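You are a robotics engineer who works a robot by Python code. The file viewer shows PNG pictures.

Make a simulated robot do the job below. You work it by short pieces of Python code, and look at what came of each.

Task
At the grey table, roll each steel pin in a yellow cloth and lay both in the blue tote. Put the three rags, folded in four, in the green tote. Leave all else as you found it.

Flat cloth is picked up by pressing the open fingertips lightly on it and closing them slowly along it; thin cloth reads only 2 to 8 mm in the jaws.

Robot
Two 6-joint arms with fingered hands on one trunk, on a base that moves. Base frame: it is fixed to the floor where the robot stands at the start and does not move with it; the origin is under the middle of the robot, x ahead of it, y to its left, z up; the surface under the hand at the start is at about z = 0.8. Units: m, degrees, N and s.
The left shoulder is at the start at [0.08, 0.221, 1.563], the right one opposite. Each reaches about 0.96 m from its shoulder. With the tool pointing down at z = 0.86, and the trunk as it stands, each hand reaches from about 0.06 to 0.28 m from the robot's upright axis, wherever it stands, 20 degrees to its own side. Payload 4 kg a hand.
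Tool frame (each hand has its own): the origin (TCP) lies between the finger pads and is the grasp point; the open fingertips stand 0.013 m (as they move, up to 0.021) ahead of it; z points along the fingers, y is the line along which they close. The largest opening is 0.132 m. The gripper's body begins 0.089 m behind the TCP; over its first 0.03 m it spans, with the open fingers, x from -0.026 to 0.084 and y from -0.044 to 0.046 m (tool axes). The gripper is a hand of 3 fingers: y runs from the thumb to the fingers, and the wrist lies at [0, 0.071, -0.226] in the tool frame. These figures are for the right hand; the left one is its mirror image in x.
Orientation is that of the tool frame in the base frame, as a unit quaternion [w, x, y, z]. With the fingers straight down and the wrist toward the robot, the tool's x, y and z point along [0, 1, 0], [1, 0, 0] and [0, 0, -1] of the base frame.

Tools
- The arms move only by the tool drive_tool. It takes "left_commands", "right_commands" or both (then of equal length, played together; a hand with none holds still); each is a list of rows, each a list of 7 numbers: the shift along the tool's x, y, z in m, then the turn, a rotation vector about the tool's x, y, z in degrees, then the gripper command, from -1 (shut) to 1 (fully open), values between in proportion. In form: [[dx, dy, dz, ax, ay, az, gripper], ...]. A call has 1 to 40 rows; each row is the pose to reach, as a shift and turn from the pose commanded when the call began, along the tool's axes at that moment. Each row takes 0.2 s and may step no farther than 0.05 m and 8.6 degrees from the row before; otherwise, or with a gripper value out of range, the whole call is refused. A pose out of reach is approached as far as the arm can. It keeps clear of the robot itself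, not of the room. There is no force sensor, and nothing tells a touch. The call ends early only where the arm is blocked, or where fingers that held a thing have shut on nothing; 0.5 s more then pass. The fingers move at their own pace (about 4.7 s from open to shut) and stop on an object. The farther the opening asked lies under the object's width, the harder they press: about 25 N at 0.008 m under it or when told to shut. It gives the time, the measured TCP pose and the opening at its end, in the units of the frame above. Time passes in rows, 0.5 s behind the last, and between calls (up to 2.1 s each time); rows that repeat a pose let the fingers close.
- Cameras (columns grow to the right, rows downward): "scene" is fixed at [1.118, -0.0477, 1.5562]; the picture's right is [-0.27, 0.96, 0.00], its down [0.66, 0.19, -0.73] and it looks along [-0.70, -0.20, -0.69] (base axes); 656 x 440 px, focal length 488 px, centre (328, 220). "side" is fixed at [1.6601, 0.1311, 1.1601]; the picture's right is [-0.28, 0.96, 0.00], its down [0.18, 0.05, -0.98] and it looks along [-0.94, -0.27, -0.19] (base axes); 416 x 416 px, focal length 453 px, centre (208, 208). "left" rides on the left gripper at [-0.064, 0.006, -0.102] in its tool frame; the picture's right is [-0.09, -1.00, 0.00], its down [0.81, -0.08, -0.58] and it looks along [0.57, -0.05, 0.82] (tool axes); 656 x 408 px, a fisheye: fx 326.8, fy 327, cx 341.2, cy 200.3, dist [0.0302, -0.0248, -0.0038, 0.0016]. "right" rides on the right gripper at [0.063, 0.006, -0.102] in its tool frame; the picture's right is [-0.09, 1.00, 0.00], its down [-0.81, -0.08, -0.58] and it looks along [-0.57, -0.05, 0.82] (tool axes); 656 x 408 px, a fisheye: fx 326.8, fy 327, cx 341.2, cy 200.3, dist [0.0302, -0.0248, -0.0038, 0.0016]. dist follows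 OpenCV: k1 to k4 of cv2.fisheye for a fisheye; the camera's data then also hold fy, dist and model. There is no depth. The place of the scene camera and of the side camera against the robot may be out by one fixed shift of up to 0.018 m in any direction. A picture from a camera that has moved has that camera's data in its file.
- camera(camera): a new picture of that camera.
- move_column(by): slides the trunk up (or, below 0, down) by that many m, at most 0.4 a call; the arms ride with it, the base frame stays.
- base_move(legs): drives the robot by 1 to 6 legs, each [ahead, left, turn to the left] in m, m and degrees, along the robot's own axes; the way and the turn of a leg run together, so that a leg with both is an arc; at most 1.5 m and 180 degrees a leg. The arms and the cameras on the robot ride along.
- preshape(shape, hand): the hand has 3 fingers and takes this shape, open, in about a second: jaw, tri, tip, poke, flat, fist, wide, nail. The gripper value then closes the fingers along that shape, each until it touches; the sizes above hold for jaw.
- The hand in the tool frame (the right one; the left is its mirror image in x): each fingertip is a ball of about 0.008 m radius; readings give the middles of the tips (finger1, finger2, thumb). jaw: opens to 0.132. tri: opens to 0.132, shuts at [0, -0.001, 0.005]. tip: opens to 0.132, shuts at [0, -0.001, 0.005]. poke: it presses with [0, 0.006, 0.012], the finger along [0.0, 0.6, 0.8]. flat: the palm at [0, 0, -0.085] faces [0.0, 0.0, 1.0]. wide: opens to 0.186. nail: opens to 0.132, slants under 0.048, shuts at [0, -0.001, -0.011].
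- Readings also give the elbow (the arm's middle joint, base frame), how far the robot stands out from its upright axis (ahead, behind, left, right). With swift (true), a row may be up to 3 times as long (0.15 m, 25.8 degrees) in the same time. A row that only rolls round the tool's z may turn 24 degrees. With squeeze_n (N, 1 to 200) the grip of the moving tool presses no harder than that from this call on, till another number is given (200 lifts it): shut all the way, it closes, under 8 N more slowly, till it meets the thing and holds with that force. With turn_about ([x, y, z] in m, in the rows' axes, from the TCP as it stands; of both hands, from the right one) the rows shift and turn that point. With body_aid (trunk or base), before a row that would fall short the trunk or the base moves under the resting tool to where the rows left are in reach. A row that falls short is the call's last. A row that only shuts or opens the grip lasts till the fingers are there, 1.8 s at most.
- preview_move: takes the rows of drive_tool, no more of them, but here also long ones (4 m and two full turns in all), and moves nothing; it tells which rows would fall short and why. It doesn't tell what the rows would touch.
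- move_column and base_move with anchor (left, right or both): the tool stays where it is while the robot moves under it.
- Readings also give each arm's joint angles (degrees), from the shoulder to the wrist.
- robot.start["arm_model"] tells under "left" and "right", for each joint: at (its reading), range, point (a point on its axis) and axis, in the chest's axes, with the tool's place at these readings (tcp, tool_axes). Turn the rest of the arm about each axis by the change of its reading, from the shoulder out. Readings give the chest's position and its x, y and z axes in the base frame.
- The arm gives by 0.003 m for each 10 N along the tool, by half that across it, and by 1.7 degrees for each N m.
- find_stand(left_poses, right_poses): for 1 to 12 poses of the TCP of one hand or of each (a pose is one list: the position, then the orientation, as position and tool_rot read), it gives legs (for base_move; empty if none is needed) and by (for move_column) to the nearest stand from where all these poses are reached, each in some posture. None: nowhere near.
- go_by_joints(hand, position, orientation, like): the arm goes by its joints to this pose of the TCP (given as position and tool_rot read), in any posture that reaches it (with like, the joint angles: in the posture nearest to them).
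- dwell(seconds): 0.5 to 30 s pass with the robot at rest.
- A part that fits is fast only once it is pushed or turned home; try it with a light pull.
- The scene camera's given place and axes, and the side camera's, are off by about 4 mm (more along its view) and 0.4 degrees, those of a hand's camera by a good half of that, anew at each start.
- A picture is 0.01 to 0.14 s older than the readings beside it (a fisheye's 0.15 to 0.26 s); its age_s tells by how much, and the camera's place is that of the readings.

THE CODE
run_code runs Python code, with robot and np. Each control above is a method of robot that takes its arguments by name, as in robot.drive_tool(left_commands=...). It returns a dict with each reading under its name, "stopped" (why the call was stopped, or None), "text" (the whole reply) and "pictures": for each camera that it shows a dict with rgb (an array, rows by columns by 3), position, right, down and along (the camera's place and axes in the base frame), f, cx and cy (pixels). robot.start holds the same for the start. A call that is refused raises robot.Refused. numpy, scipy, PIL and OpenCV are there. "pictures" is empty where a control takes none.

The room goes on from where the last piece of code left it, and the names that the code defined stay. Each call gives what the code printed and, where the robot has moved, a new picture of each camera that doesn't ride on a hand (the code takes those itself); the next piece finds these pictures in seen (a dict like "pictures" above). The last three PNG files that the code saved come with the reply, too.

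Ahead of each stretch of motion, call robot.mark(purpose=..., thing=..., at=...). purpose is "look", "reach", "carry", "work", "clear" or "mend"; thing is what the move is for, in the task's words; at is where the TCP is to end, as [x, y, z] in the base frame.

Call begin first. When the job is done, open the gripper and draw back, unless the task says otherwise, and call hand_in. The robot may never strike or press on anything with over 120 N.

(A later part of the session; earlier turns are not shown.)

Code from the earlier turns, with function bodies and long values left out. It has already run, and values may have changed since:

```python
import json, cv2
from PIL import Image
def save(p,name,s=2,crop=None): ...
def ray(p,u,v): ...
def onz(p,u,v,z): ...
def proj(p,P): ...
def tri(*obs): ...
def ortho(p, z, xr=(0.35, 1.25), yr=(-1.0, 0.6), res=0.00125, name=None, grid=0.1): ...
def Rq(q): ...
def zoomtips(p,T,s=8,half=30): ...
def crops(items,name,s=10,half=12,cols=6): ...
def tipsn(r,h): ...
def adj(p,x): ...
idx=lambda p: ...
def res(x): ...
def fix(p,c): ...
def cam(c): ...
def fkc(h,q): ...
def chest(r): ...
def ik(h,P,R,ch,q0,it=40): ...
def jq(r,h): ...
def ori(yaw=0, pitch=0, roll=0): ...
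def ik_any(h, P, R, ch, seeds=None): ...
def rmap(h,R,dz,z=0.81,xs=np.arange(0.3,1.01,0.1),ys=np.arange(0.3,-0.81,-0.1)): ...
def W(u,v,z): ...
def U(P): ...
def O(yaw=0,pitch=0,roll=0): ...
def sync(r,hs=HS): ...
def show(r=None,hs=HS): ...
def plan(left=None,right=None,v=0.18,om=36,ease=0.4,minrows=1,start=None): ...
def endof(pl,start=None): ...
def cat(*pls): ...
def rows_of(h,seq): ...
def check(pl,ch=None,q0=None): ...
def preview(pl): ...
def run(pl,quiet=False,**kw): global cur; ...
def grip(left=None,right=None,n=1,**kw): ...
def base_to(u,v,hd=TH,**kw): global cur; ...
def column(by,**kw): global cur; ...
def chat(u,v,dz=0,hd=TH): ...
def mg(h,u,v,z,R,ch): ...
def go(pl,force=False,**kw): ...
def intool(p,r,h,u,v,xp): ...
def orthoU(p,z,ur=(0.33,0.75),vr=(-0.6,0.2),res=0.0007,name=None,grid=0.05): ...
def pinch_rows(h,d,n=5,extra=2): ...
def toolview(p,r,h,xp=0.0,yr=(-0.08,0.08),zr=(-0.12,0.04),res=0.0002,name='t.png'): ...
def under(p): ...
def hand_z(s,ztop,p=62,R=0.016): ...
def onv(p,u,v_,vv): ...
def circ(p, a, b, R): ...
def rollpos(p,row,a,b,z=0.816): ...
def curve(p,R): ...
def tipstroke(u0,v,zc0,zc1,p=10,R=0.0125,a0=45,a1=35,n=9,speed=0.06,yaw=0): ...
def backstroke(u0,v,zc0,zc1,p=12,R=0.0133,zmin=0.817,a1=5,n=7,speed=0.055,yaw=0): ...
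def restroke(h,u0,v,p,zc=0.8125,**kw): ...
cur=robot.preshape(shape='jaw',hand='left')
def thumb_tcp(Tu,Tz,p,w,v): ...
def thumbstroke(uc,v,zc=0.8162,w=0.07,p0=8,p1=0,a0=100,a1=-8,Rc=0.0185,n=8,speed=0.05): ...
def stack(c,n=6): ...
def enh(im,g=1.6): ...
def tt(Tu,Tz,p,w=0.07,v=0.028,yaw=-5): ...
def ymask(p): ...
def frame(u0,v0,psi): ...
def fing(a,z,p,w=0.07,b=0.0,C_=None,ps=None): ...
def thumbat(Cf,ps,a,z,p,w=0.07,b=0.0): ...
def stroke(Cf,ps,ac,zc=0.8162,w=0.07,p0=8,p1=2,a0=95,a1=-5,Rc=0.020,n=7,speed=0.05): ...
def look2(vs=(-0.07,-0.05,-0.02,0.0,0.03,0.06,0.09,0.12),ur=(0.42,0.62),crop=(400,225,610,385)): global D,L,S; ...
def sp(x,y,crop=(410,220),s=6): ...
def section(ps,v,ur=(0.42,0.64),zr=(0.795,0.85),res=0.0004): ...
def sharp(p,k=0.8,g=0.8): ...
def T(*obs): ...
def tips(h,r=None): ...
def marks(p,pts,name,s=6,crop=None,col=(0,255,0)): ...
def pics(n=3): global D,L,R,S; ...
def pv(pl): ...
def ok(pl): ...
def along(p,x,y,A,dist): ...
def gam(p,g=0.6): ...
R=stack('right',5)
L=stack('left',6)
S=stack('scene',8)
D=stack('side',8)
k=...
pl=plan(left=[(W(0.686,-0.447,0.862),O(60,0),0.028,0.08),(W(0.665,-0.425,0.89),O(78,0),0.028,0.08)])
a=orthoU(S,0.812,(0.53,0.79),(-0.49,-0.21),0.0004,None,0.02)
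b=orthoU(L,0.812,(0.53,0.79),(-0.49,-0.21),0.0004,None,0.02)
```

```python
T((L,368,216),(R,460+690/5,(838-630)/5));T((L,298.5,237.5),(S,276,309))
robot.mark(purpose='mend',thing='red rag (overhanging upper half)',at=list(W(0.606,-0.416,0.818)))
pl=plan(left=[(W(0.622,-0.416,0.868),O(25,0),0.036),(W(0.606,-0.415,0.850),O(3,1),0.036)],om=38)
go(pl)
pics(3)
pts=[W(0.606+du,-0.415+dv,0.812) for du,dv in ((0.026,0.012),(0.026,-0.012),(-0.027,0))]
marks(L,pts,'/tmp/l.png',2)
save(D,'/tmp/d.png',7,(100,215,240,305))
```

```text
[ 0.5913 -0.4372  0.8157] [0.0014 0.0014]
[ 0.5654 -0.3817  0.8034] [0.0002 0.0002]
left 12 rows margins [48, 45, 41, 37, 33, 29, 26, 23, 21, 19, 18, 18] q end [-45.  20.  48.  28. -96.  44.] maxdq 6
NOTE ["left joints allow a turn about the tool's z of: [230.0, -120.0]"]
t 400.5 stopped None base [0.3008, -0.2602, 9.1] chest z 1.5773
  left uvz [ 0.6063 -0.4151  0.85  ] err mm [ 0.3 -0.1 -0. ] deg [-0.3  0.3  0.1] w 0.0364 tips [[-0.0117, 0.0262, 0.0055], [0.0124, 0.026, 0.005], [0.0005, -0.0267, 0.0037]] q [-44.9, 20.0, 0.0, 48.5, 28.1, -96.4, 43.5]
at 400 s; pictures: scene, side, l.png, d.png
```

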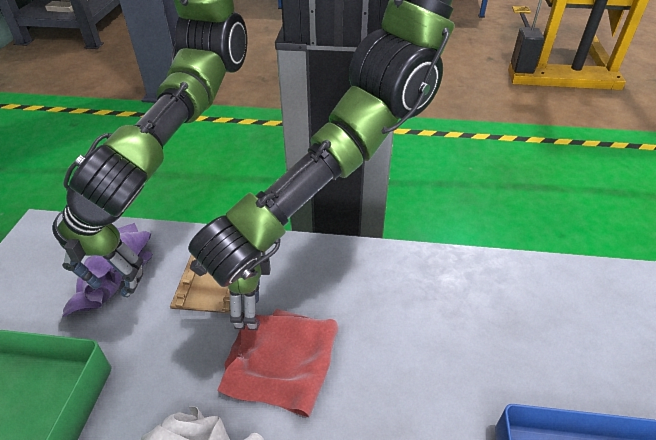

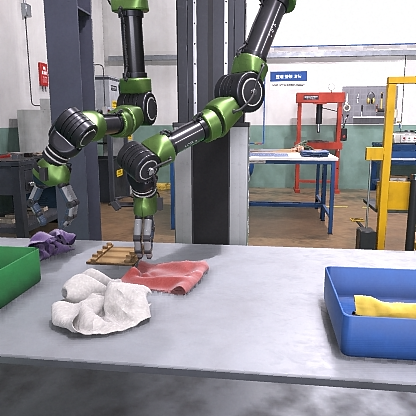

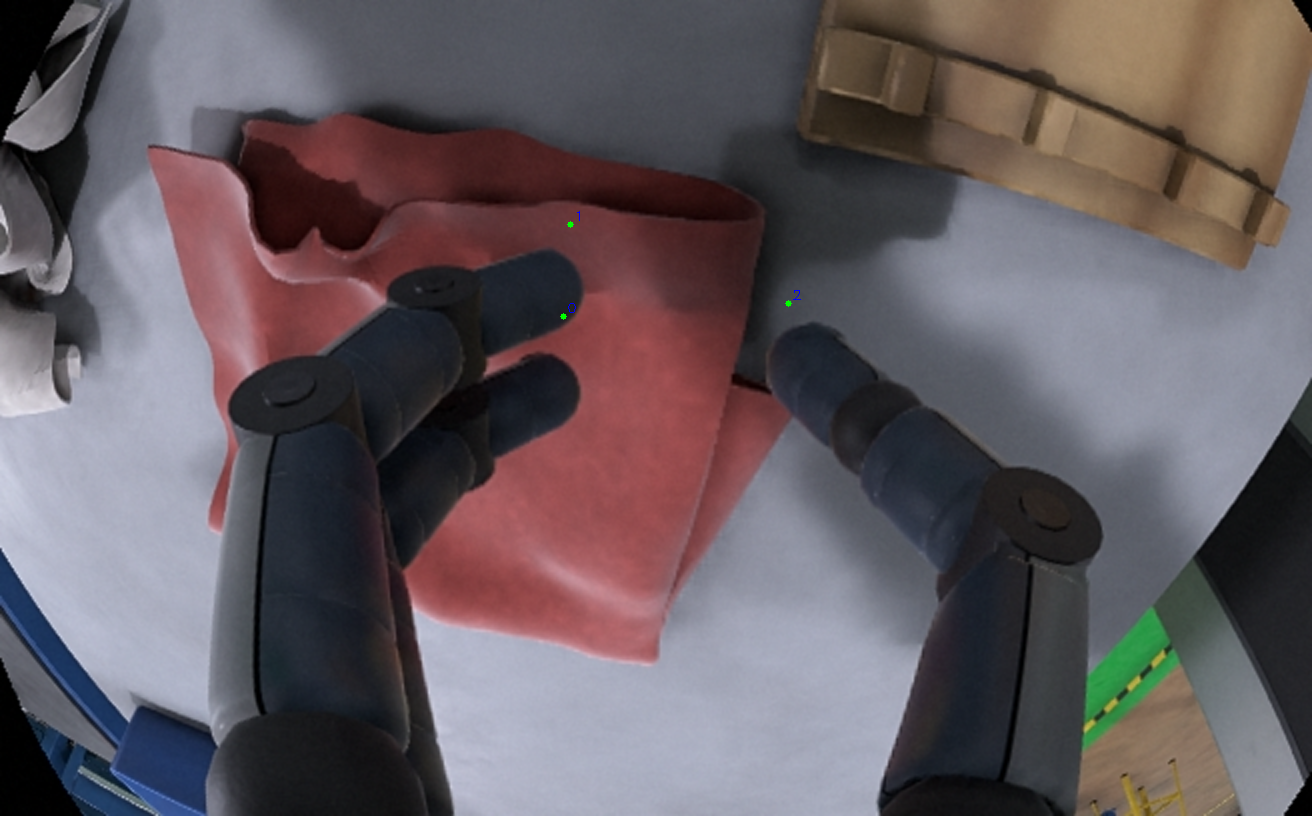

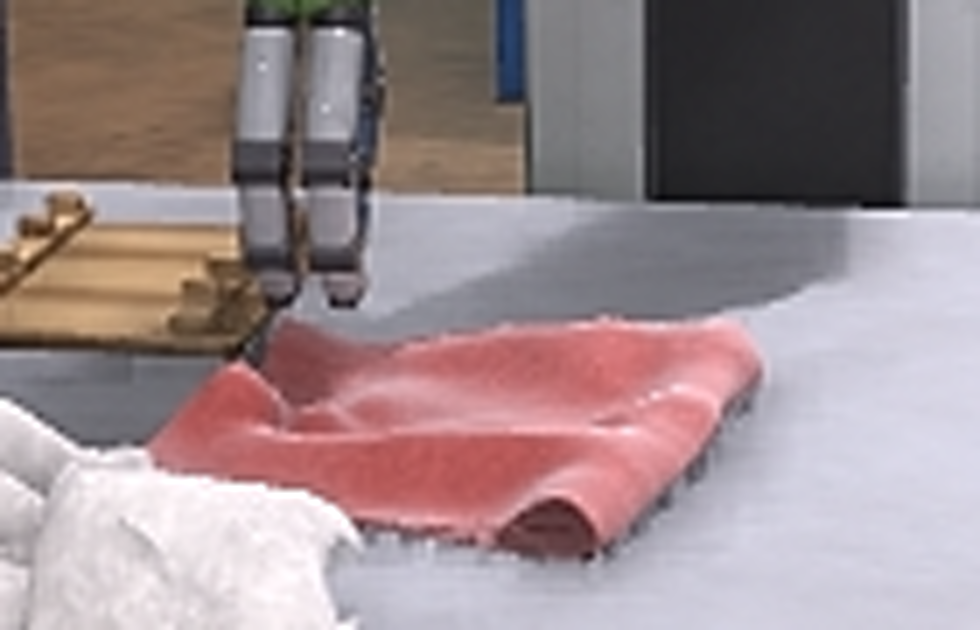

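```python
pl=plan(left=[(W(0.605,-0.417,0.8165),O(3,0),0.036,0.06)])
go(pl,quiet=True)
run({'left':pinch_rows('left',W(0.011,0,0),4,2)},squeeze_n=20,quiet=True)
pl=plan(left=[(W(0.614,-0.408,0.845),O(1,0),0,0.07),(W(0.605,-0.365,0.872),O(-5,4),0,0.07),(W(0.600,-0.335,0.872),O(-8,4),0,0.07)])
go(pl)
pics(3)
save(L,'/tmp/l.png',2)
save(S,'/tmp/s.png',4,(150,250,420,430))
save(D,'/tmp/d.png',7,(100,215,240,305))
```

```text
left 5 rows margins [19, 21, 24, 27, 27] q end [-45.  28.  29.  28. -87.  38.] maxdq 6
NOTE ["left joints allow a turn about the tool's z of: [10.0, -120.0]"]
NOTE ["left joints allow a turn about the tool's z of: [0.0, -120.0]"]
left 10 rows margins [24, 23, 19, 15, 12, 9, 8, 7, 6, 5] q end [ -40.    7.   71.   19. -109.   33.] maxdq 9
NOTE ["left joints allow a turn about the tool's z of: [210.0, -130.0]"]
t 406.3 stopped None base [0.3008, -0.2602, 9.1] chest z 1.5773
  left uvz [ 0.6001 -0.3347  0.8719] err mm [ 0.1  0.3 -0.1] deg [-0.2 -0.   0.2] w 0.0 tips [[-0.013, 0.0044, 0.0067], [0.0117, 0.0047, 0.0053], [0.0004, -0.0059, 0.0057]] q [-39.9, 6.6, 0.0, 71.7, 19.2, -108.9, 32.8]
at 406 s; pictures: scene, side, l.png, s.png, d.png
```

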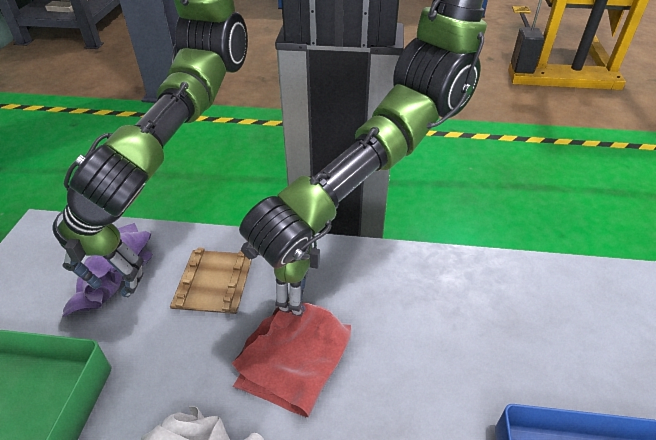

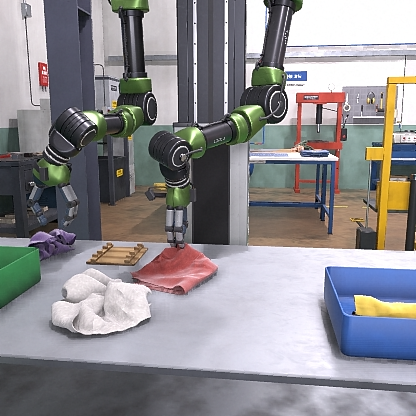

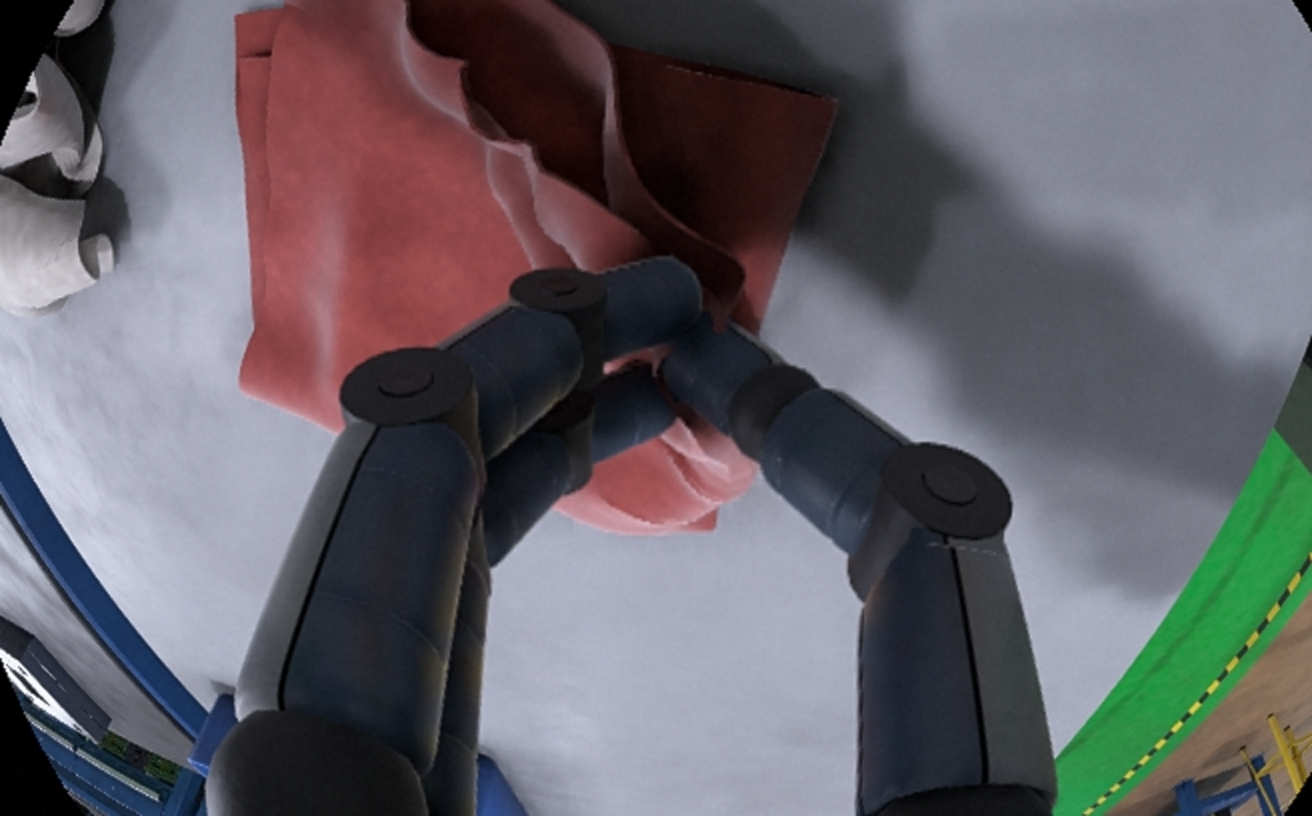

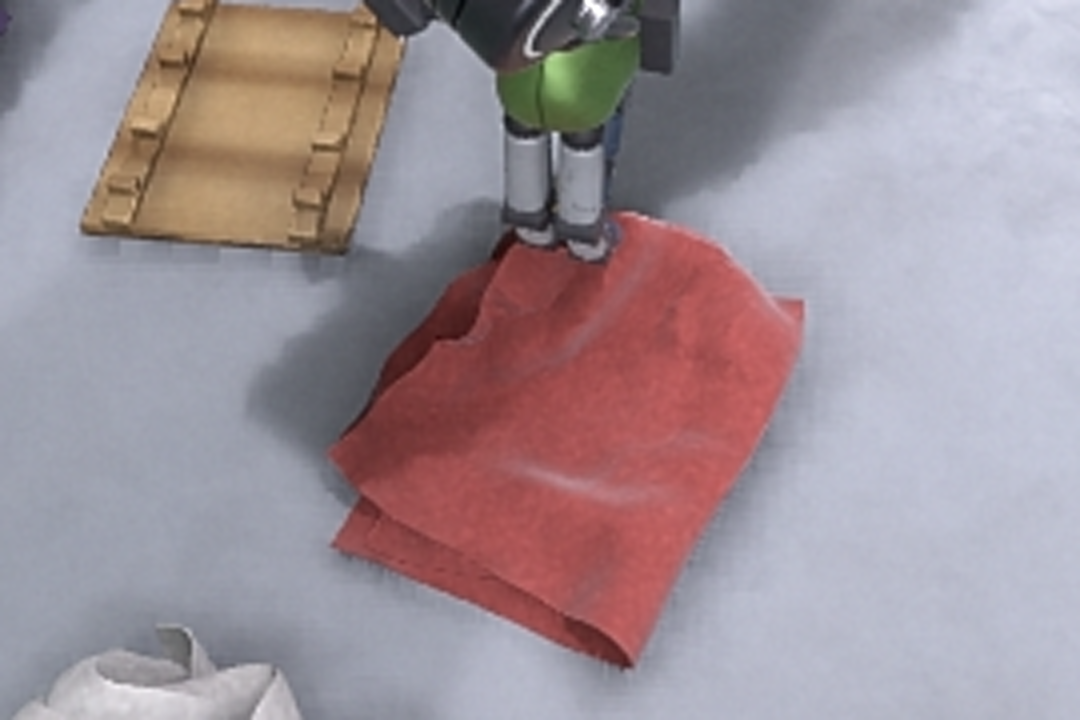

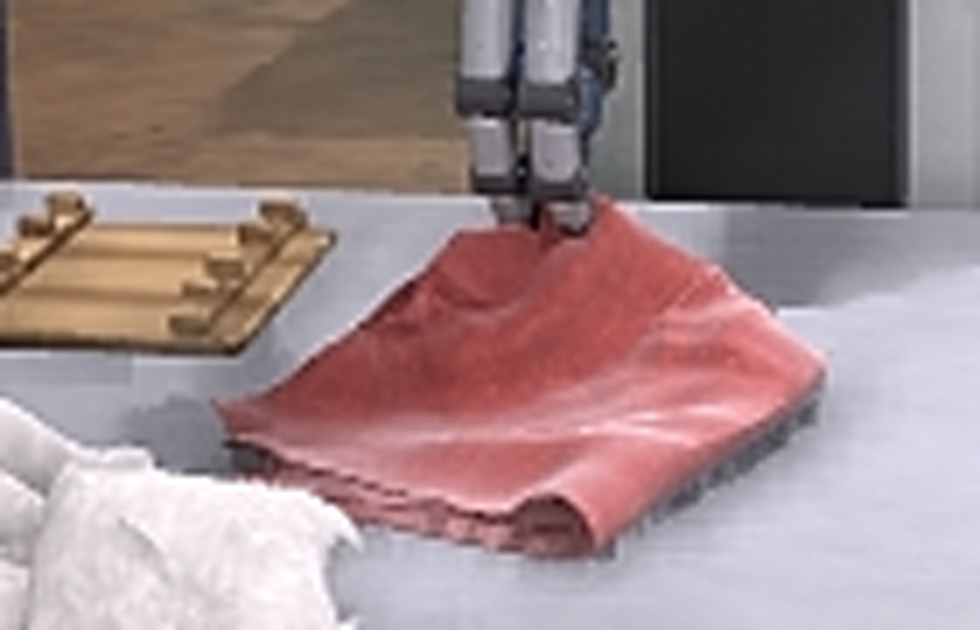

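```python
print('lower near',U(onz(L,419,49,0.804)).round(4),'lower far',U(onz(L,118,7.5,0.808)).round(4),U(onz(S,233,386.5,0.808)).round(4))
T((L,358,265),(S,351,325),(D,218.3,268))
T((S,232.5,363.5),(D,130.8,272.5))
a=orthoU(S,0.808,(0.53,0.79),(-0.49,-0.21),0.0004,None,0.02);b=orthoU(L,0.806,(0.53,0.79),(-0.49,-0.21),0.0004,None,0.02)
Image.fromarray(np.hstack([a,b])).save('/tmp/o.png')
print(U(tips('left')).round(4))
ch=chest(cur)
print([mg('right',0.68,v,z,O(y,0,r),ch) for v,z,y,r in ((-0.285,0.815,75,0),(-0.285,0.86,75,0),(-0.33,0.90,75,0),(-0.42,0.98,80,0),(-0.5,1.04,85,0),(-0.6,1.06,90,0))])
print([mg('right',0.68,v,z,O(y,0,r),ch) for v,z,y,r in ((-0.285,0.815,-105,0),(-0.285,0.86,-105,0),(-0.33,0.90,-105,0),(-0.42,0.98,-100,0),(-0.5,1.04,-95,0),(-0.6,1.06,-90,0))])
```

```text
lower near [ 0.5616 -0.3747  0.804 ] lower far [ 0.728  -0.4183  0.808 ] [ 0.7308 -0.4209  0.808 ]
[ 0.5933 -0.2354  0.811 ] [0.0031 0.0031 0.004 ]
[ 0.697  -0.4287  0.8215] [0.0001 0.0001]
[[ 0.6031 -0.3483  0.8656]
 [ 0.6066 -0.3238  0.8669]
 [ 0.5947 -0.3336  0.8658]]
[24, 11, 3, -2, 0, 10]
[61, 55, 52, 29, 9, -5]
at 406 s; pictures: o.png
```

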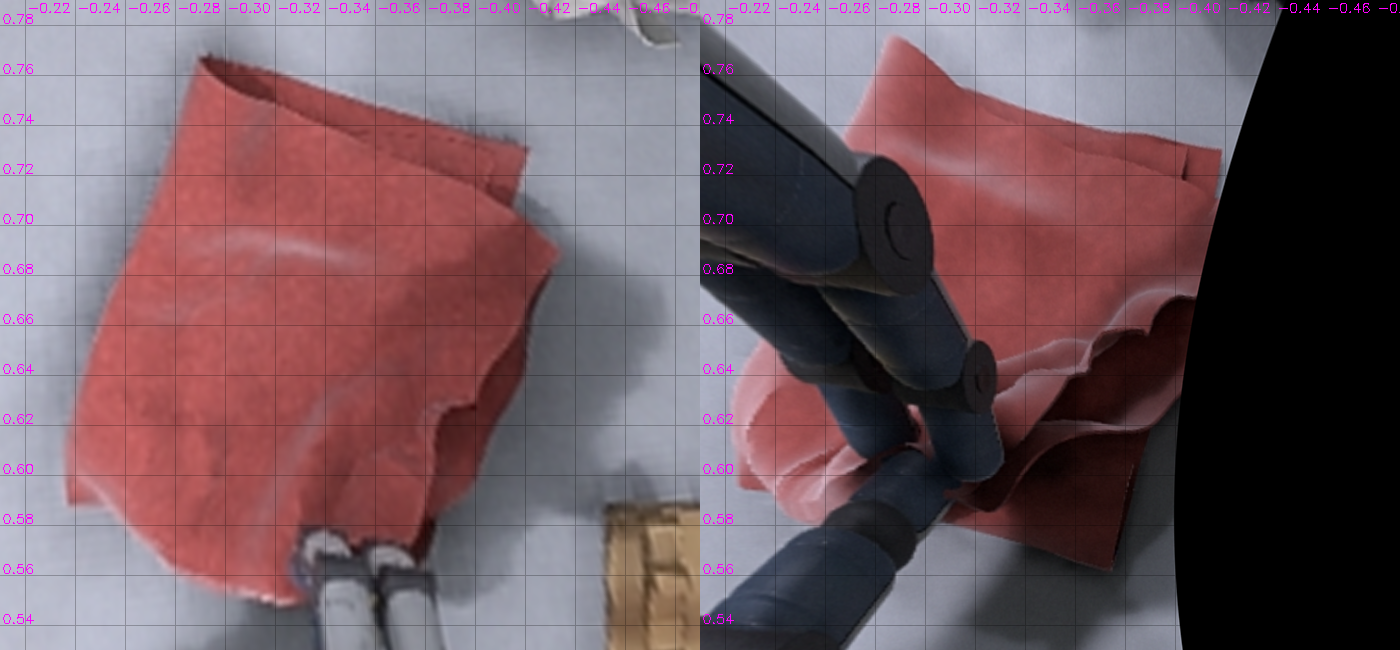

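```python
robot.mark(purpose='mend',thing='red rag (overhanging upper half)',at=list(W(0.600,-0.362,0.825)))
pl=plan(left=[(W(0.606,-0.345,0.848),O(-10,1),0,0.07),(W(0.601,-0.362,0.825),O(-12,0),0,0.06)])
P,Rr,_=pl['left'][-1]
pl['left']+=[(P+W(0.001*i,0,0),Rr,0.03) for i in range(1,5)]
go(pl,quiet=True)
robot.mark(purpose='clear',thing='red rag',at=list(W(0.60,-0.05,0.95)))
pl=plan(left=[(W(0.606,-0.355,0.868),O(-8,4),0.03,0.12),(W(0.606,-0.27,0.91),O(0,16),0.03),(W(0.62,-0.04,0.94),O(0,24),0.03,0.25)],
        right=[(W(0.64,-0.635,0.925),O(90,0),0.04),(W(0.655,-0.57,0.92),O(85,0),0.04),(W(0.675,-0.36,0.888),O(74,0),0.04)])
go(pl)
pics(4)
save(R,'/tmp/r.png',2)
a=orthoU(S,0.812,(0.53,0.79),(-0.47,-0.19),0.0004,None,0.02);b=orthoU(R,0.812,(0.53,0.79),(-0.47,-0.19),0.0004,None,0.02)
Image.fromarray(np.hstack([a,b])).save('/tmp/o.png')
save(D,'/tmp/d.png',7,(100,215,240,305))
```

```text
left 11 rows margins [6, 7, 8, 10, 12, 14, 14, 14, 14, 14, 14] q end [ -42.   18.   46.   19. -100.   27.] maxdq 6
NOTE ["left joints allow a turn about the tool's z of: [210.0, -140.0]"]
left 13 rows margins [13, 10, 7, 6, 6, 7, 6, 6, 5, 6, 7, 8, 8] q end [   9.  -19.  110.   -3. -106.  -10.] maxdq 11
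right 13 rows margins [32, 32, 31, 28, 24, 20, 16, 12, 9, 7, 5, 4, 4] q end [ -33.    8.   72.  -26. -110.  -43.] maxdq 7
NOTE ["left joints allow a turn about the tool's z of: [150.0, -100.0]", "right joints allow a turn about the tool's z of: [10.0, -120.0]"]
t 413.2 stopped None base [0.3008, -0.2602, 9.1] chest z 1.5773
  left uvz [ 0.6202 -0.0388  0.9398] err mm [ 0.2  1.2 -0.2] deg [-0.1  0.2  0.1] w 0.0295 tips [[-0.0121, 0.0229, 0.005], [0.0123, 0.0231, 0.0055], [0.0001, -0.0242, 0.0043]] q [9.0, -18.7, 0.0, 109.3, -2.7, -106.4, -9.8]
  right uvz [ 0.6755 -0.3595  0.8885] err mm [0.5 0.5 0.5] deg [0.  0.  0.1] w 0.04 tips [[0.0127, 0.0282, 0.006], [-0.0124, 0.0274, 0.0051], [-0.0002, -0.0294, 0.0044]] q [-32.9, 8.1, 0.0, 71.9, -26.6, -110.2, -43.2]
at 413 s; pictures: scene, side, r.png, o.png, d.png
```

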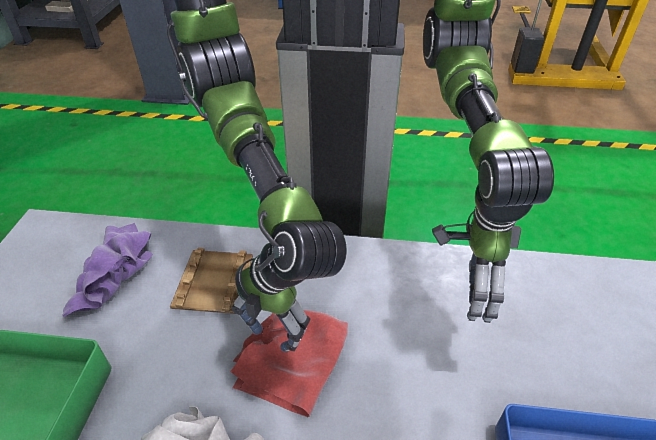

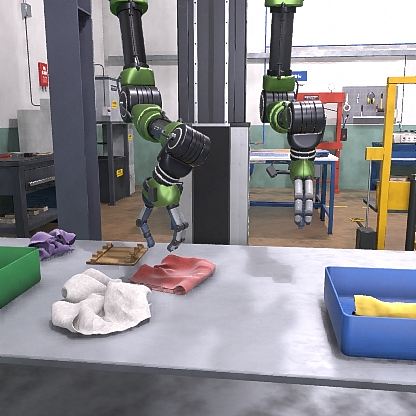

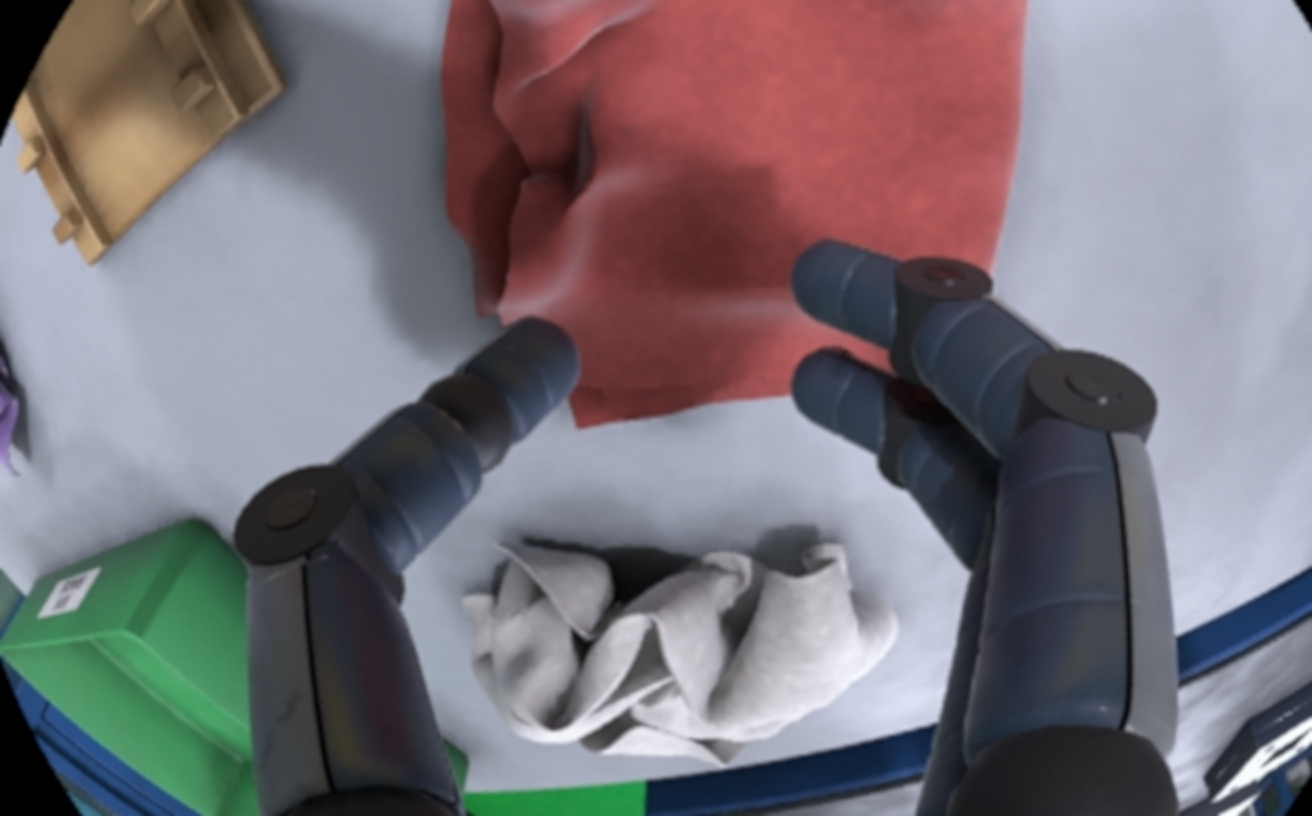

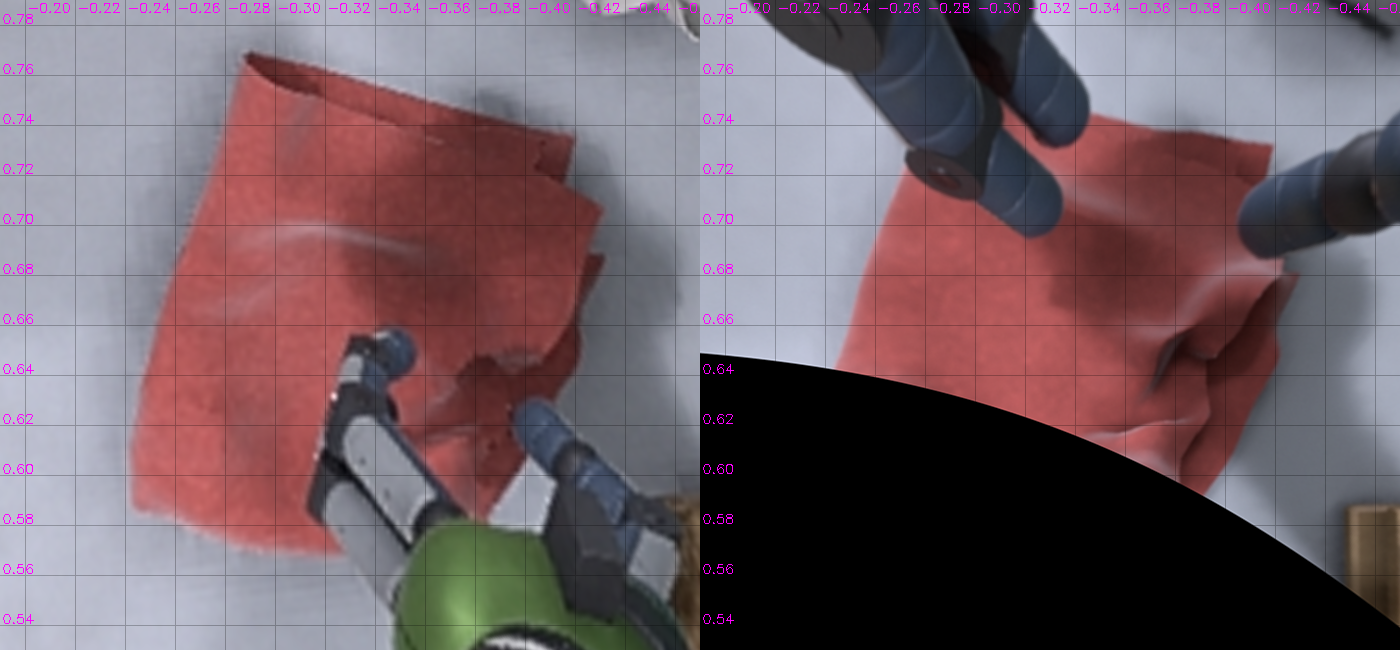

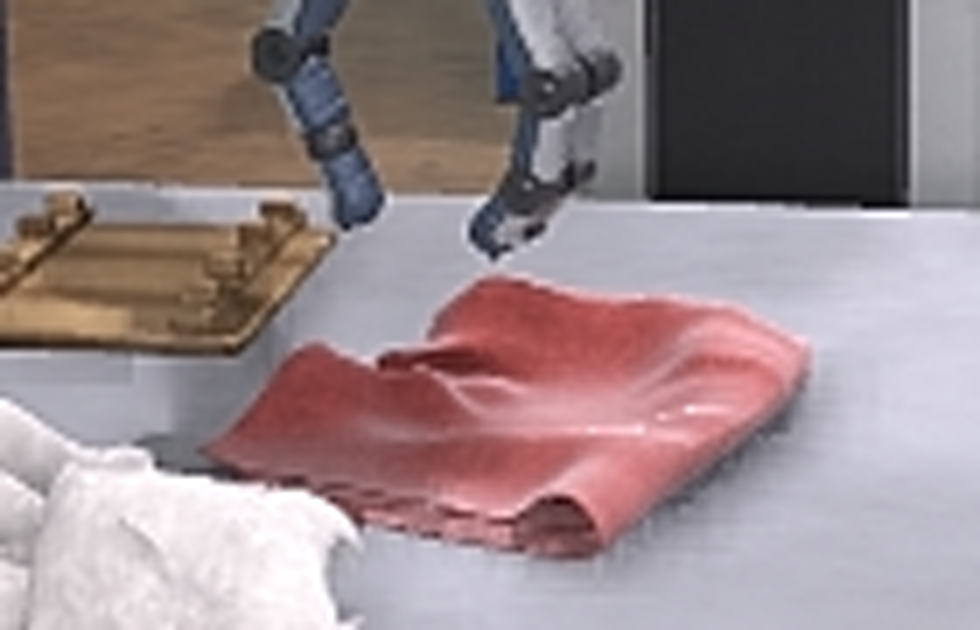

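```python
robot.mark(purpose='reach',thing='red rag (folded)',at=list(W(0.686,-0.280,0.8165)))
pl=plan(right=[(W(0.685,-0.288,0.852),O(75,0),0.026,0.14),(W(0.686,-0.280,0.8165),O(75,0),0.026,0.07)])
go(pl,quiet=True);show(hs=('right',))
R0=stack('right',2)
run({'right':pinch_rows('right',W(0,-0.003,0),4,2)},squeeze_n=20)
robot.mark(purpose='carry',thing='red rag (folded)',at=list(W(0.70,-0.47,1.0)))
pl=plan(right=[(W(0.682,-0.298,0.865),O(76,3),0,0.08),(W(0.68,-0.345,0.92),O(79,7),0,0.12),(W(0.695,-0.45,0.995),O(86,8),0,0.14)])
go(pl)
pics(3)
Image.fromarray(np.vstack([R0['rgb'],R['rgb']])).resize((1312,1632)).save('/tmp/lr.png')
save(S,'/tmp/s.png',4,(100,220,370,400))
save(D,'/tmp/d.png',6,(70,160,230,300))
```

```text
right 8 rows margins [5, 6, 9, 12, 15, 19, 23, 24] q end [-40.  29.  27. -21. -90. -28.] maxdq 8
NOTE ["right joints allow a turn about the tool's z of: [10.0, -130.0]"]
t 415.3 stopped None base [0.3008, -0.2602, 9.1] chest z 1.5773
  right uvz [ 0.6867 -0.2787  0.8166] err mm [0.7 1.3 0.1] deg [-0.3  0.1  0.2] w 0.0263 tips [[0.0124, 0.021, 0.0055], [-0.0122, 0.0209, 0.0054], [0.0002, -0.0221, 0.0036]] q [-40.4, 30.8, 0.0, 23.2, -21.3, -89.0, -27.0]
NOTE ["right joints allow a turn about the tool's z of: [10.0, -130.0]"]
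t 418.2 stopped None base [0.3008, -0.2602, 9.1] chest z 1.5773
  right uvz [ 0.6867 -0.2821  0.8163] err mm [ 0.7  0.9 -0.2] deg [-0.3  0.2  0.2] w 0.0 tips [[0.0122, -0.003, 0.0023], [-0.0113, 0.0021, 0.0044], [-0.0001, -0.0093, 0.0016]] q [-40.1, 29.7, 0.0, 25.0, -21.5, -89.7, -27.6]
right 13 rows margins [22, 18, 14, 11, 9, 7, 5, 4, 3, 3, 3, 4, 4] q end [ -17.   -2.  102.  -32. -110.  -78.] maxdq 9
NOTE ["right joints allow a turn about the tool's z of: [0.0, -90.0]"]
t 421.3 stopped None base [0.3008, -0.2602, 9.1] chest z 1.5773
  right uvz [ 0.6957 -0.4501  0.9954] err mm [ 0.7 -0.1  0.4] deg [-0.1  0.1  0.1] w 0.0 tips [[0.0122, -0.003, 0.0023], [-0.0118, 0.0037, 0.0036], [-0.0001, -0.0093, 0.0016]] q [-17.0, -1.3, 0.0, 102.3, -31.8, -110.6, -77.5]
at 423 s; pictures: scene, side, lr.png, s.png, d.png
```

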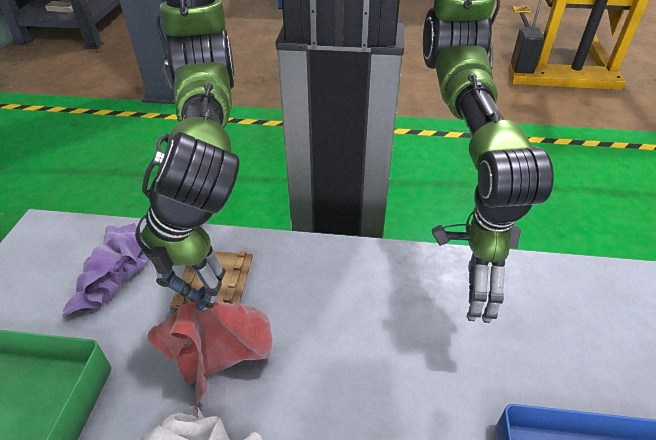

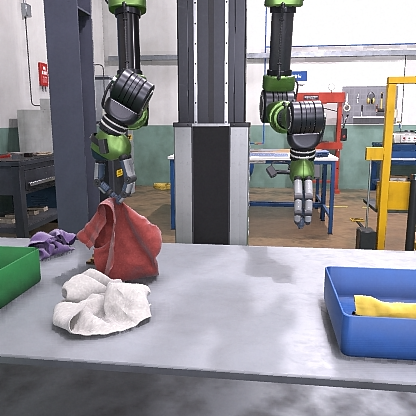

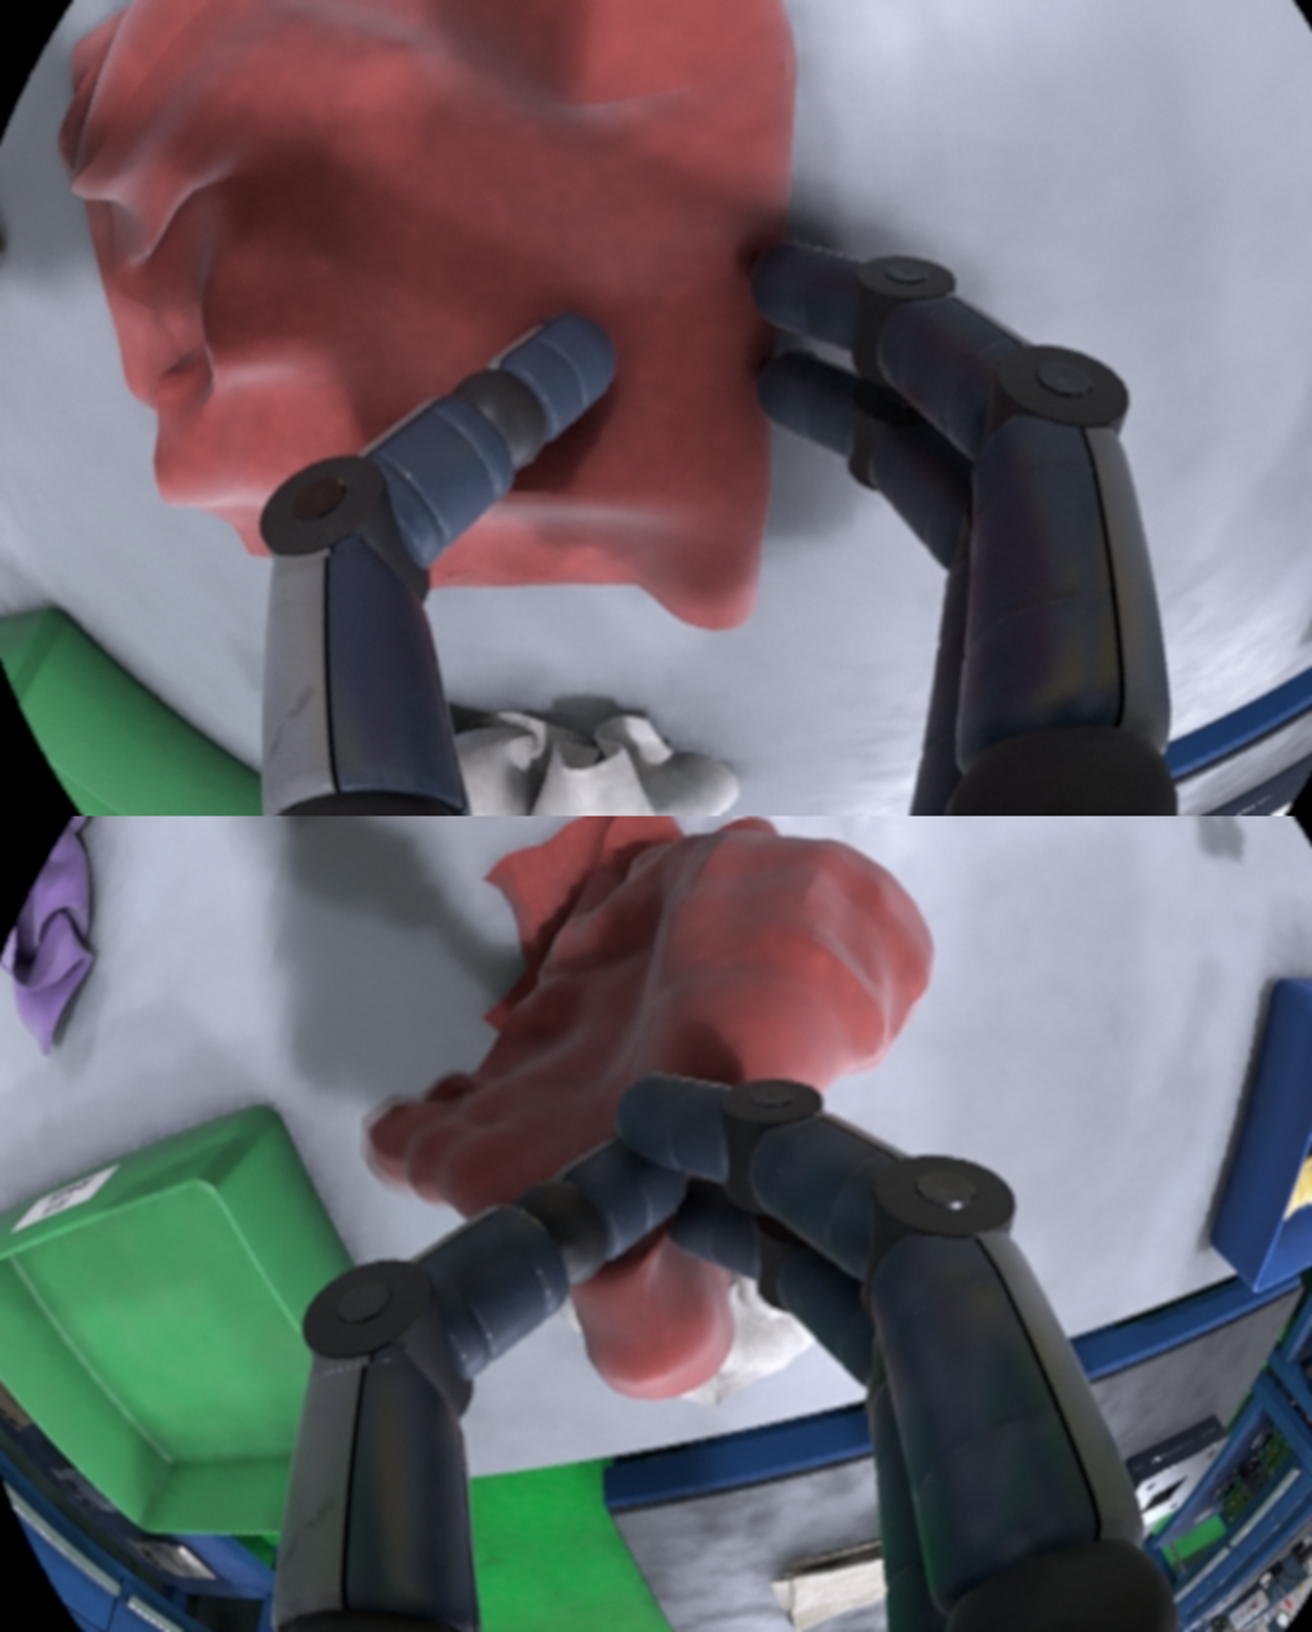

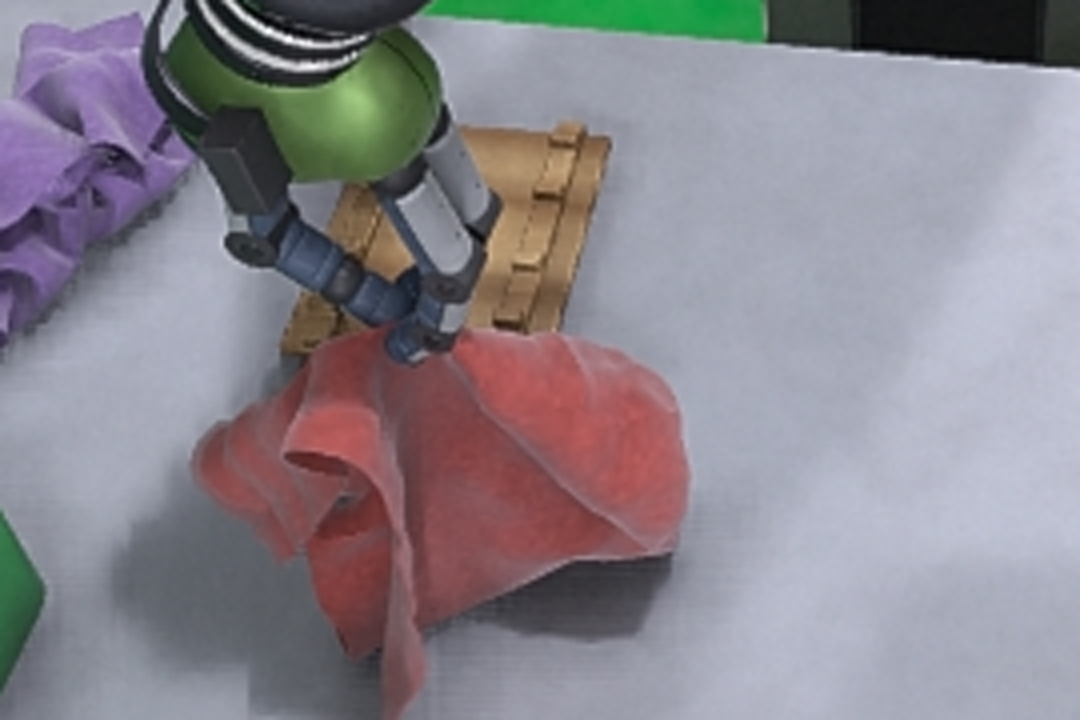

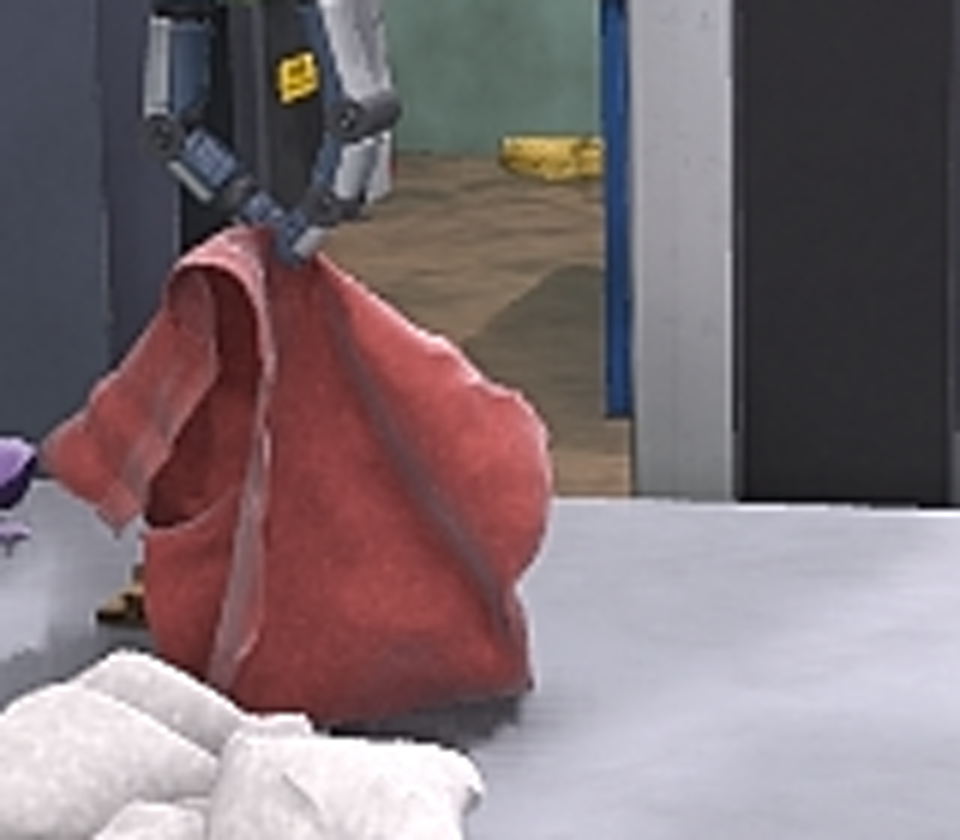

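```python
pics(5)
save(S,'/tmp/s.png',7,(130,280,290,440))
save(D,'/tmp/d.png',9,(60,185,180,295))
Image.fromarray(np.vstack([L['rgb'],R['rgb']])).resize((1312,1632)).save('/tmp/lr.png')
T((S,172.5,360),(D,90,249.5))
```

```text
[ 0.7369 -0.5064  0.8847] [0.0014 0.0014]
at 423 s; pictures: s.png, d.png, lr.png
```

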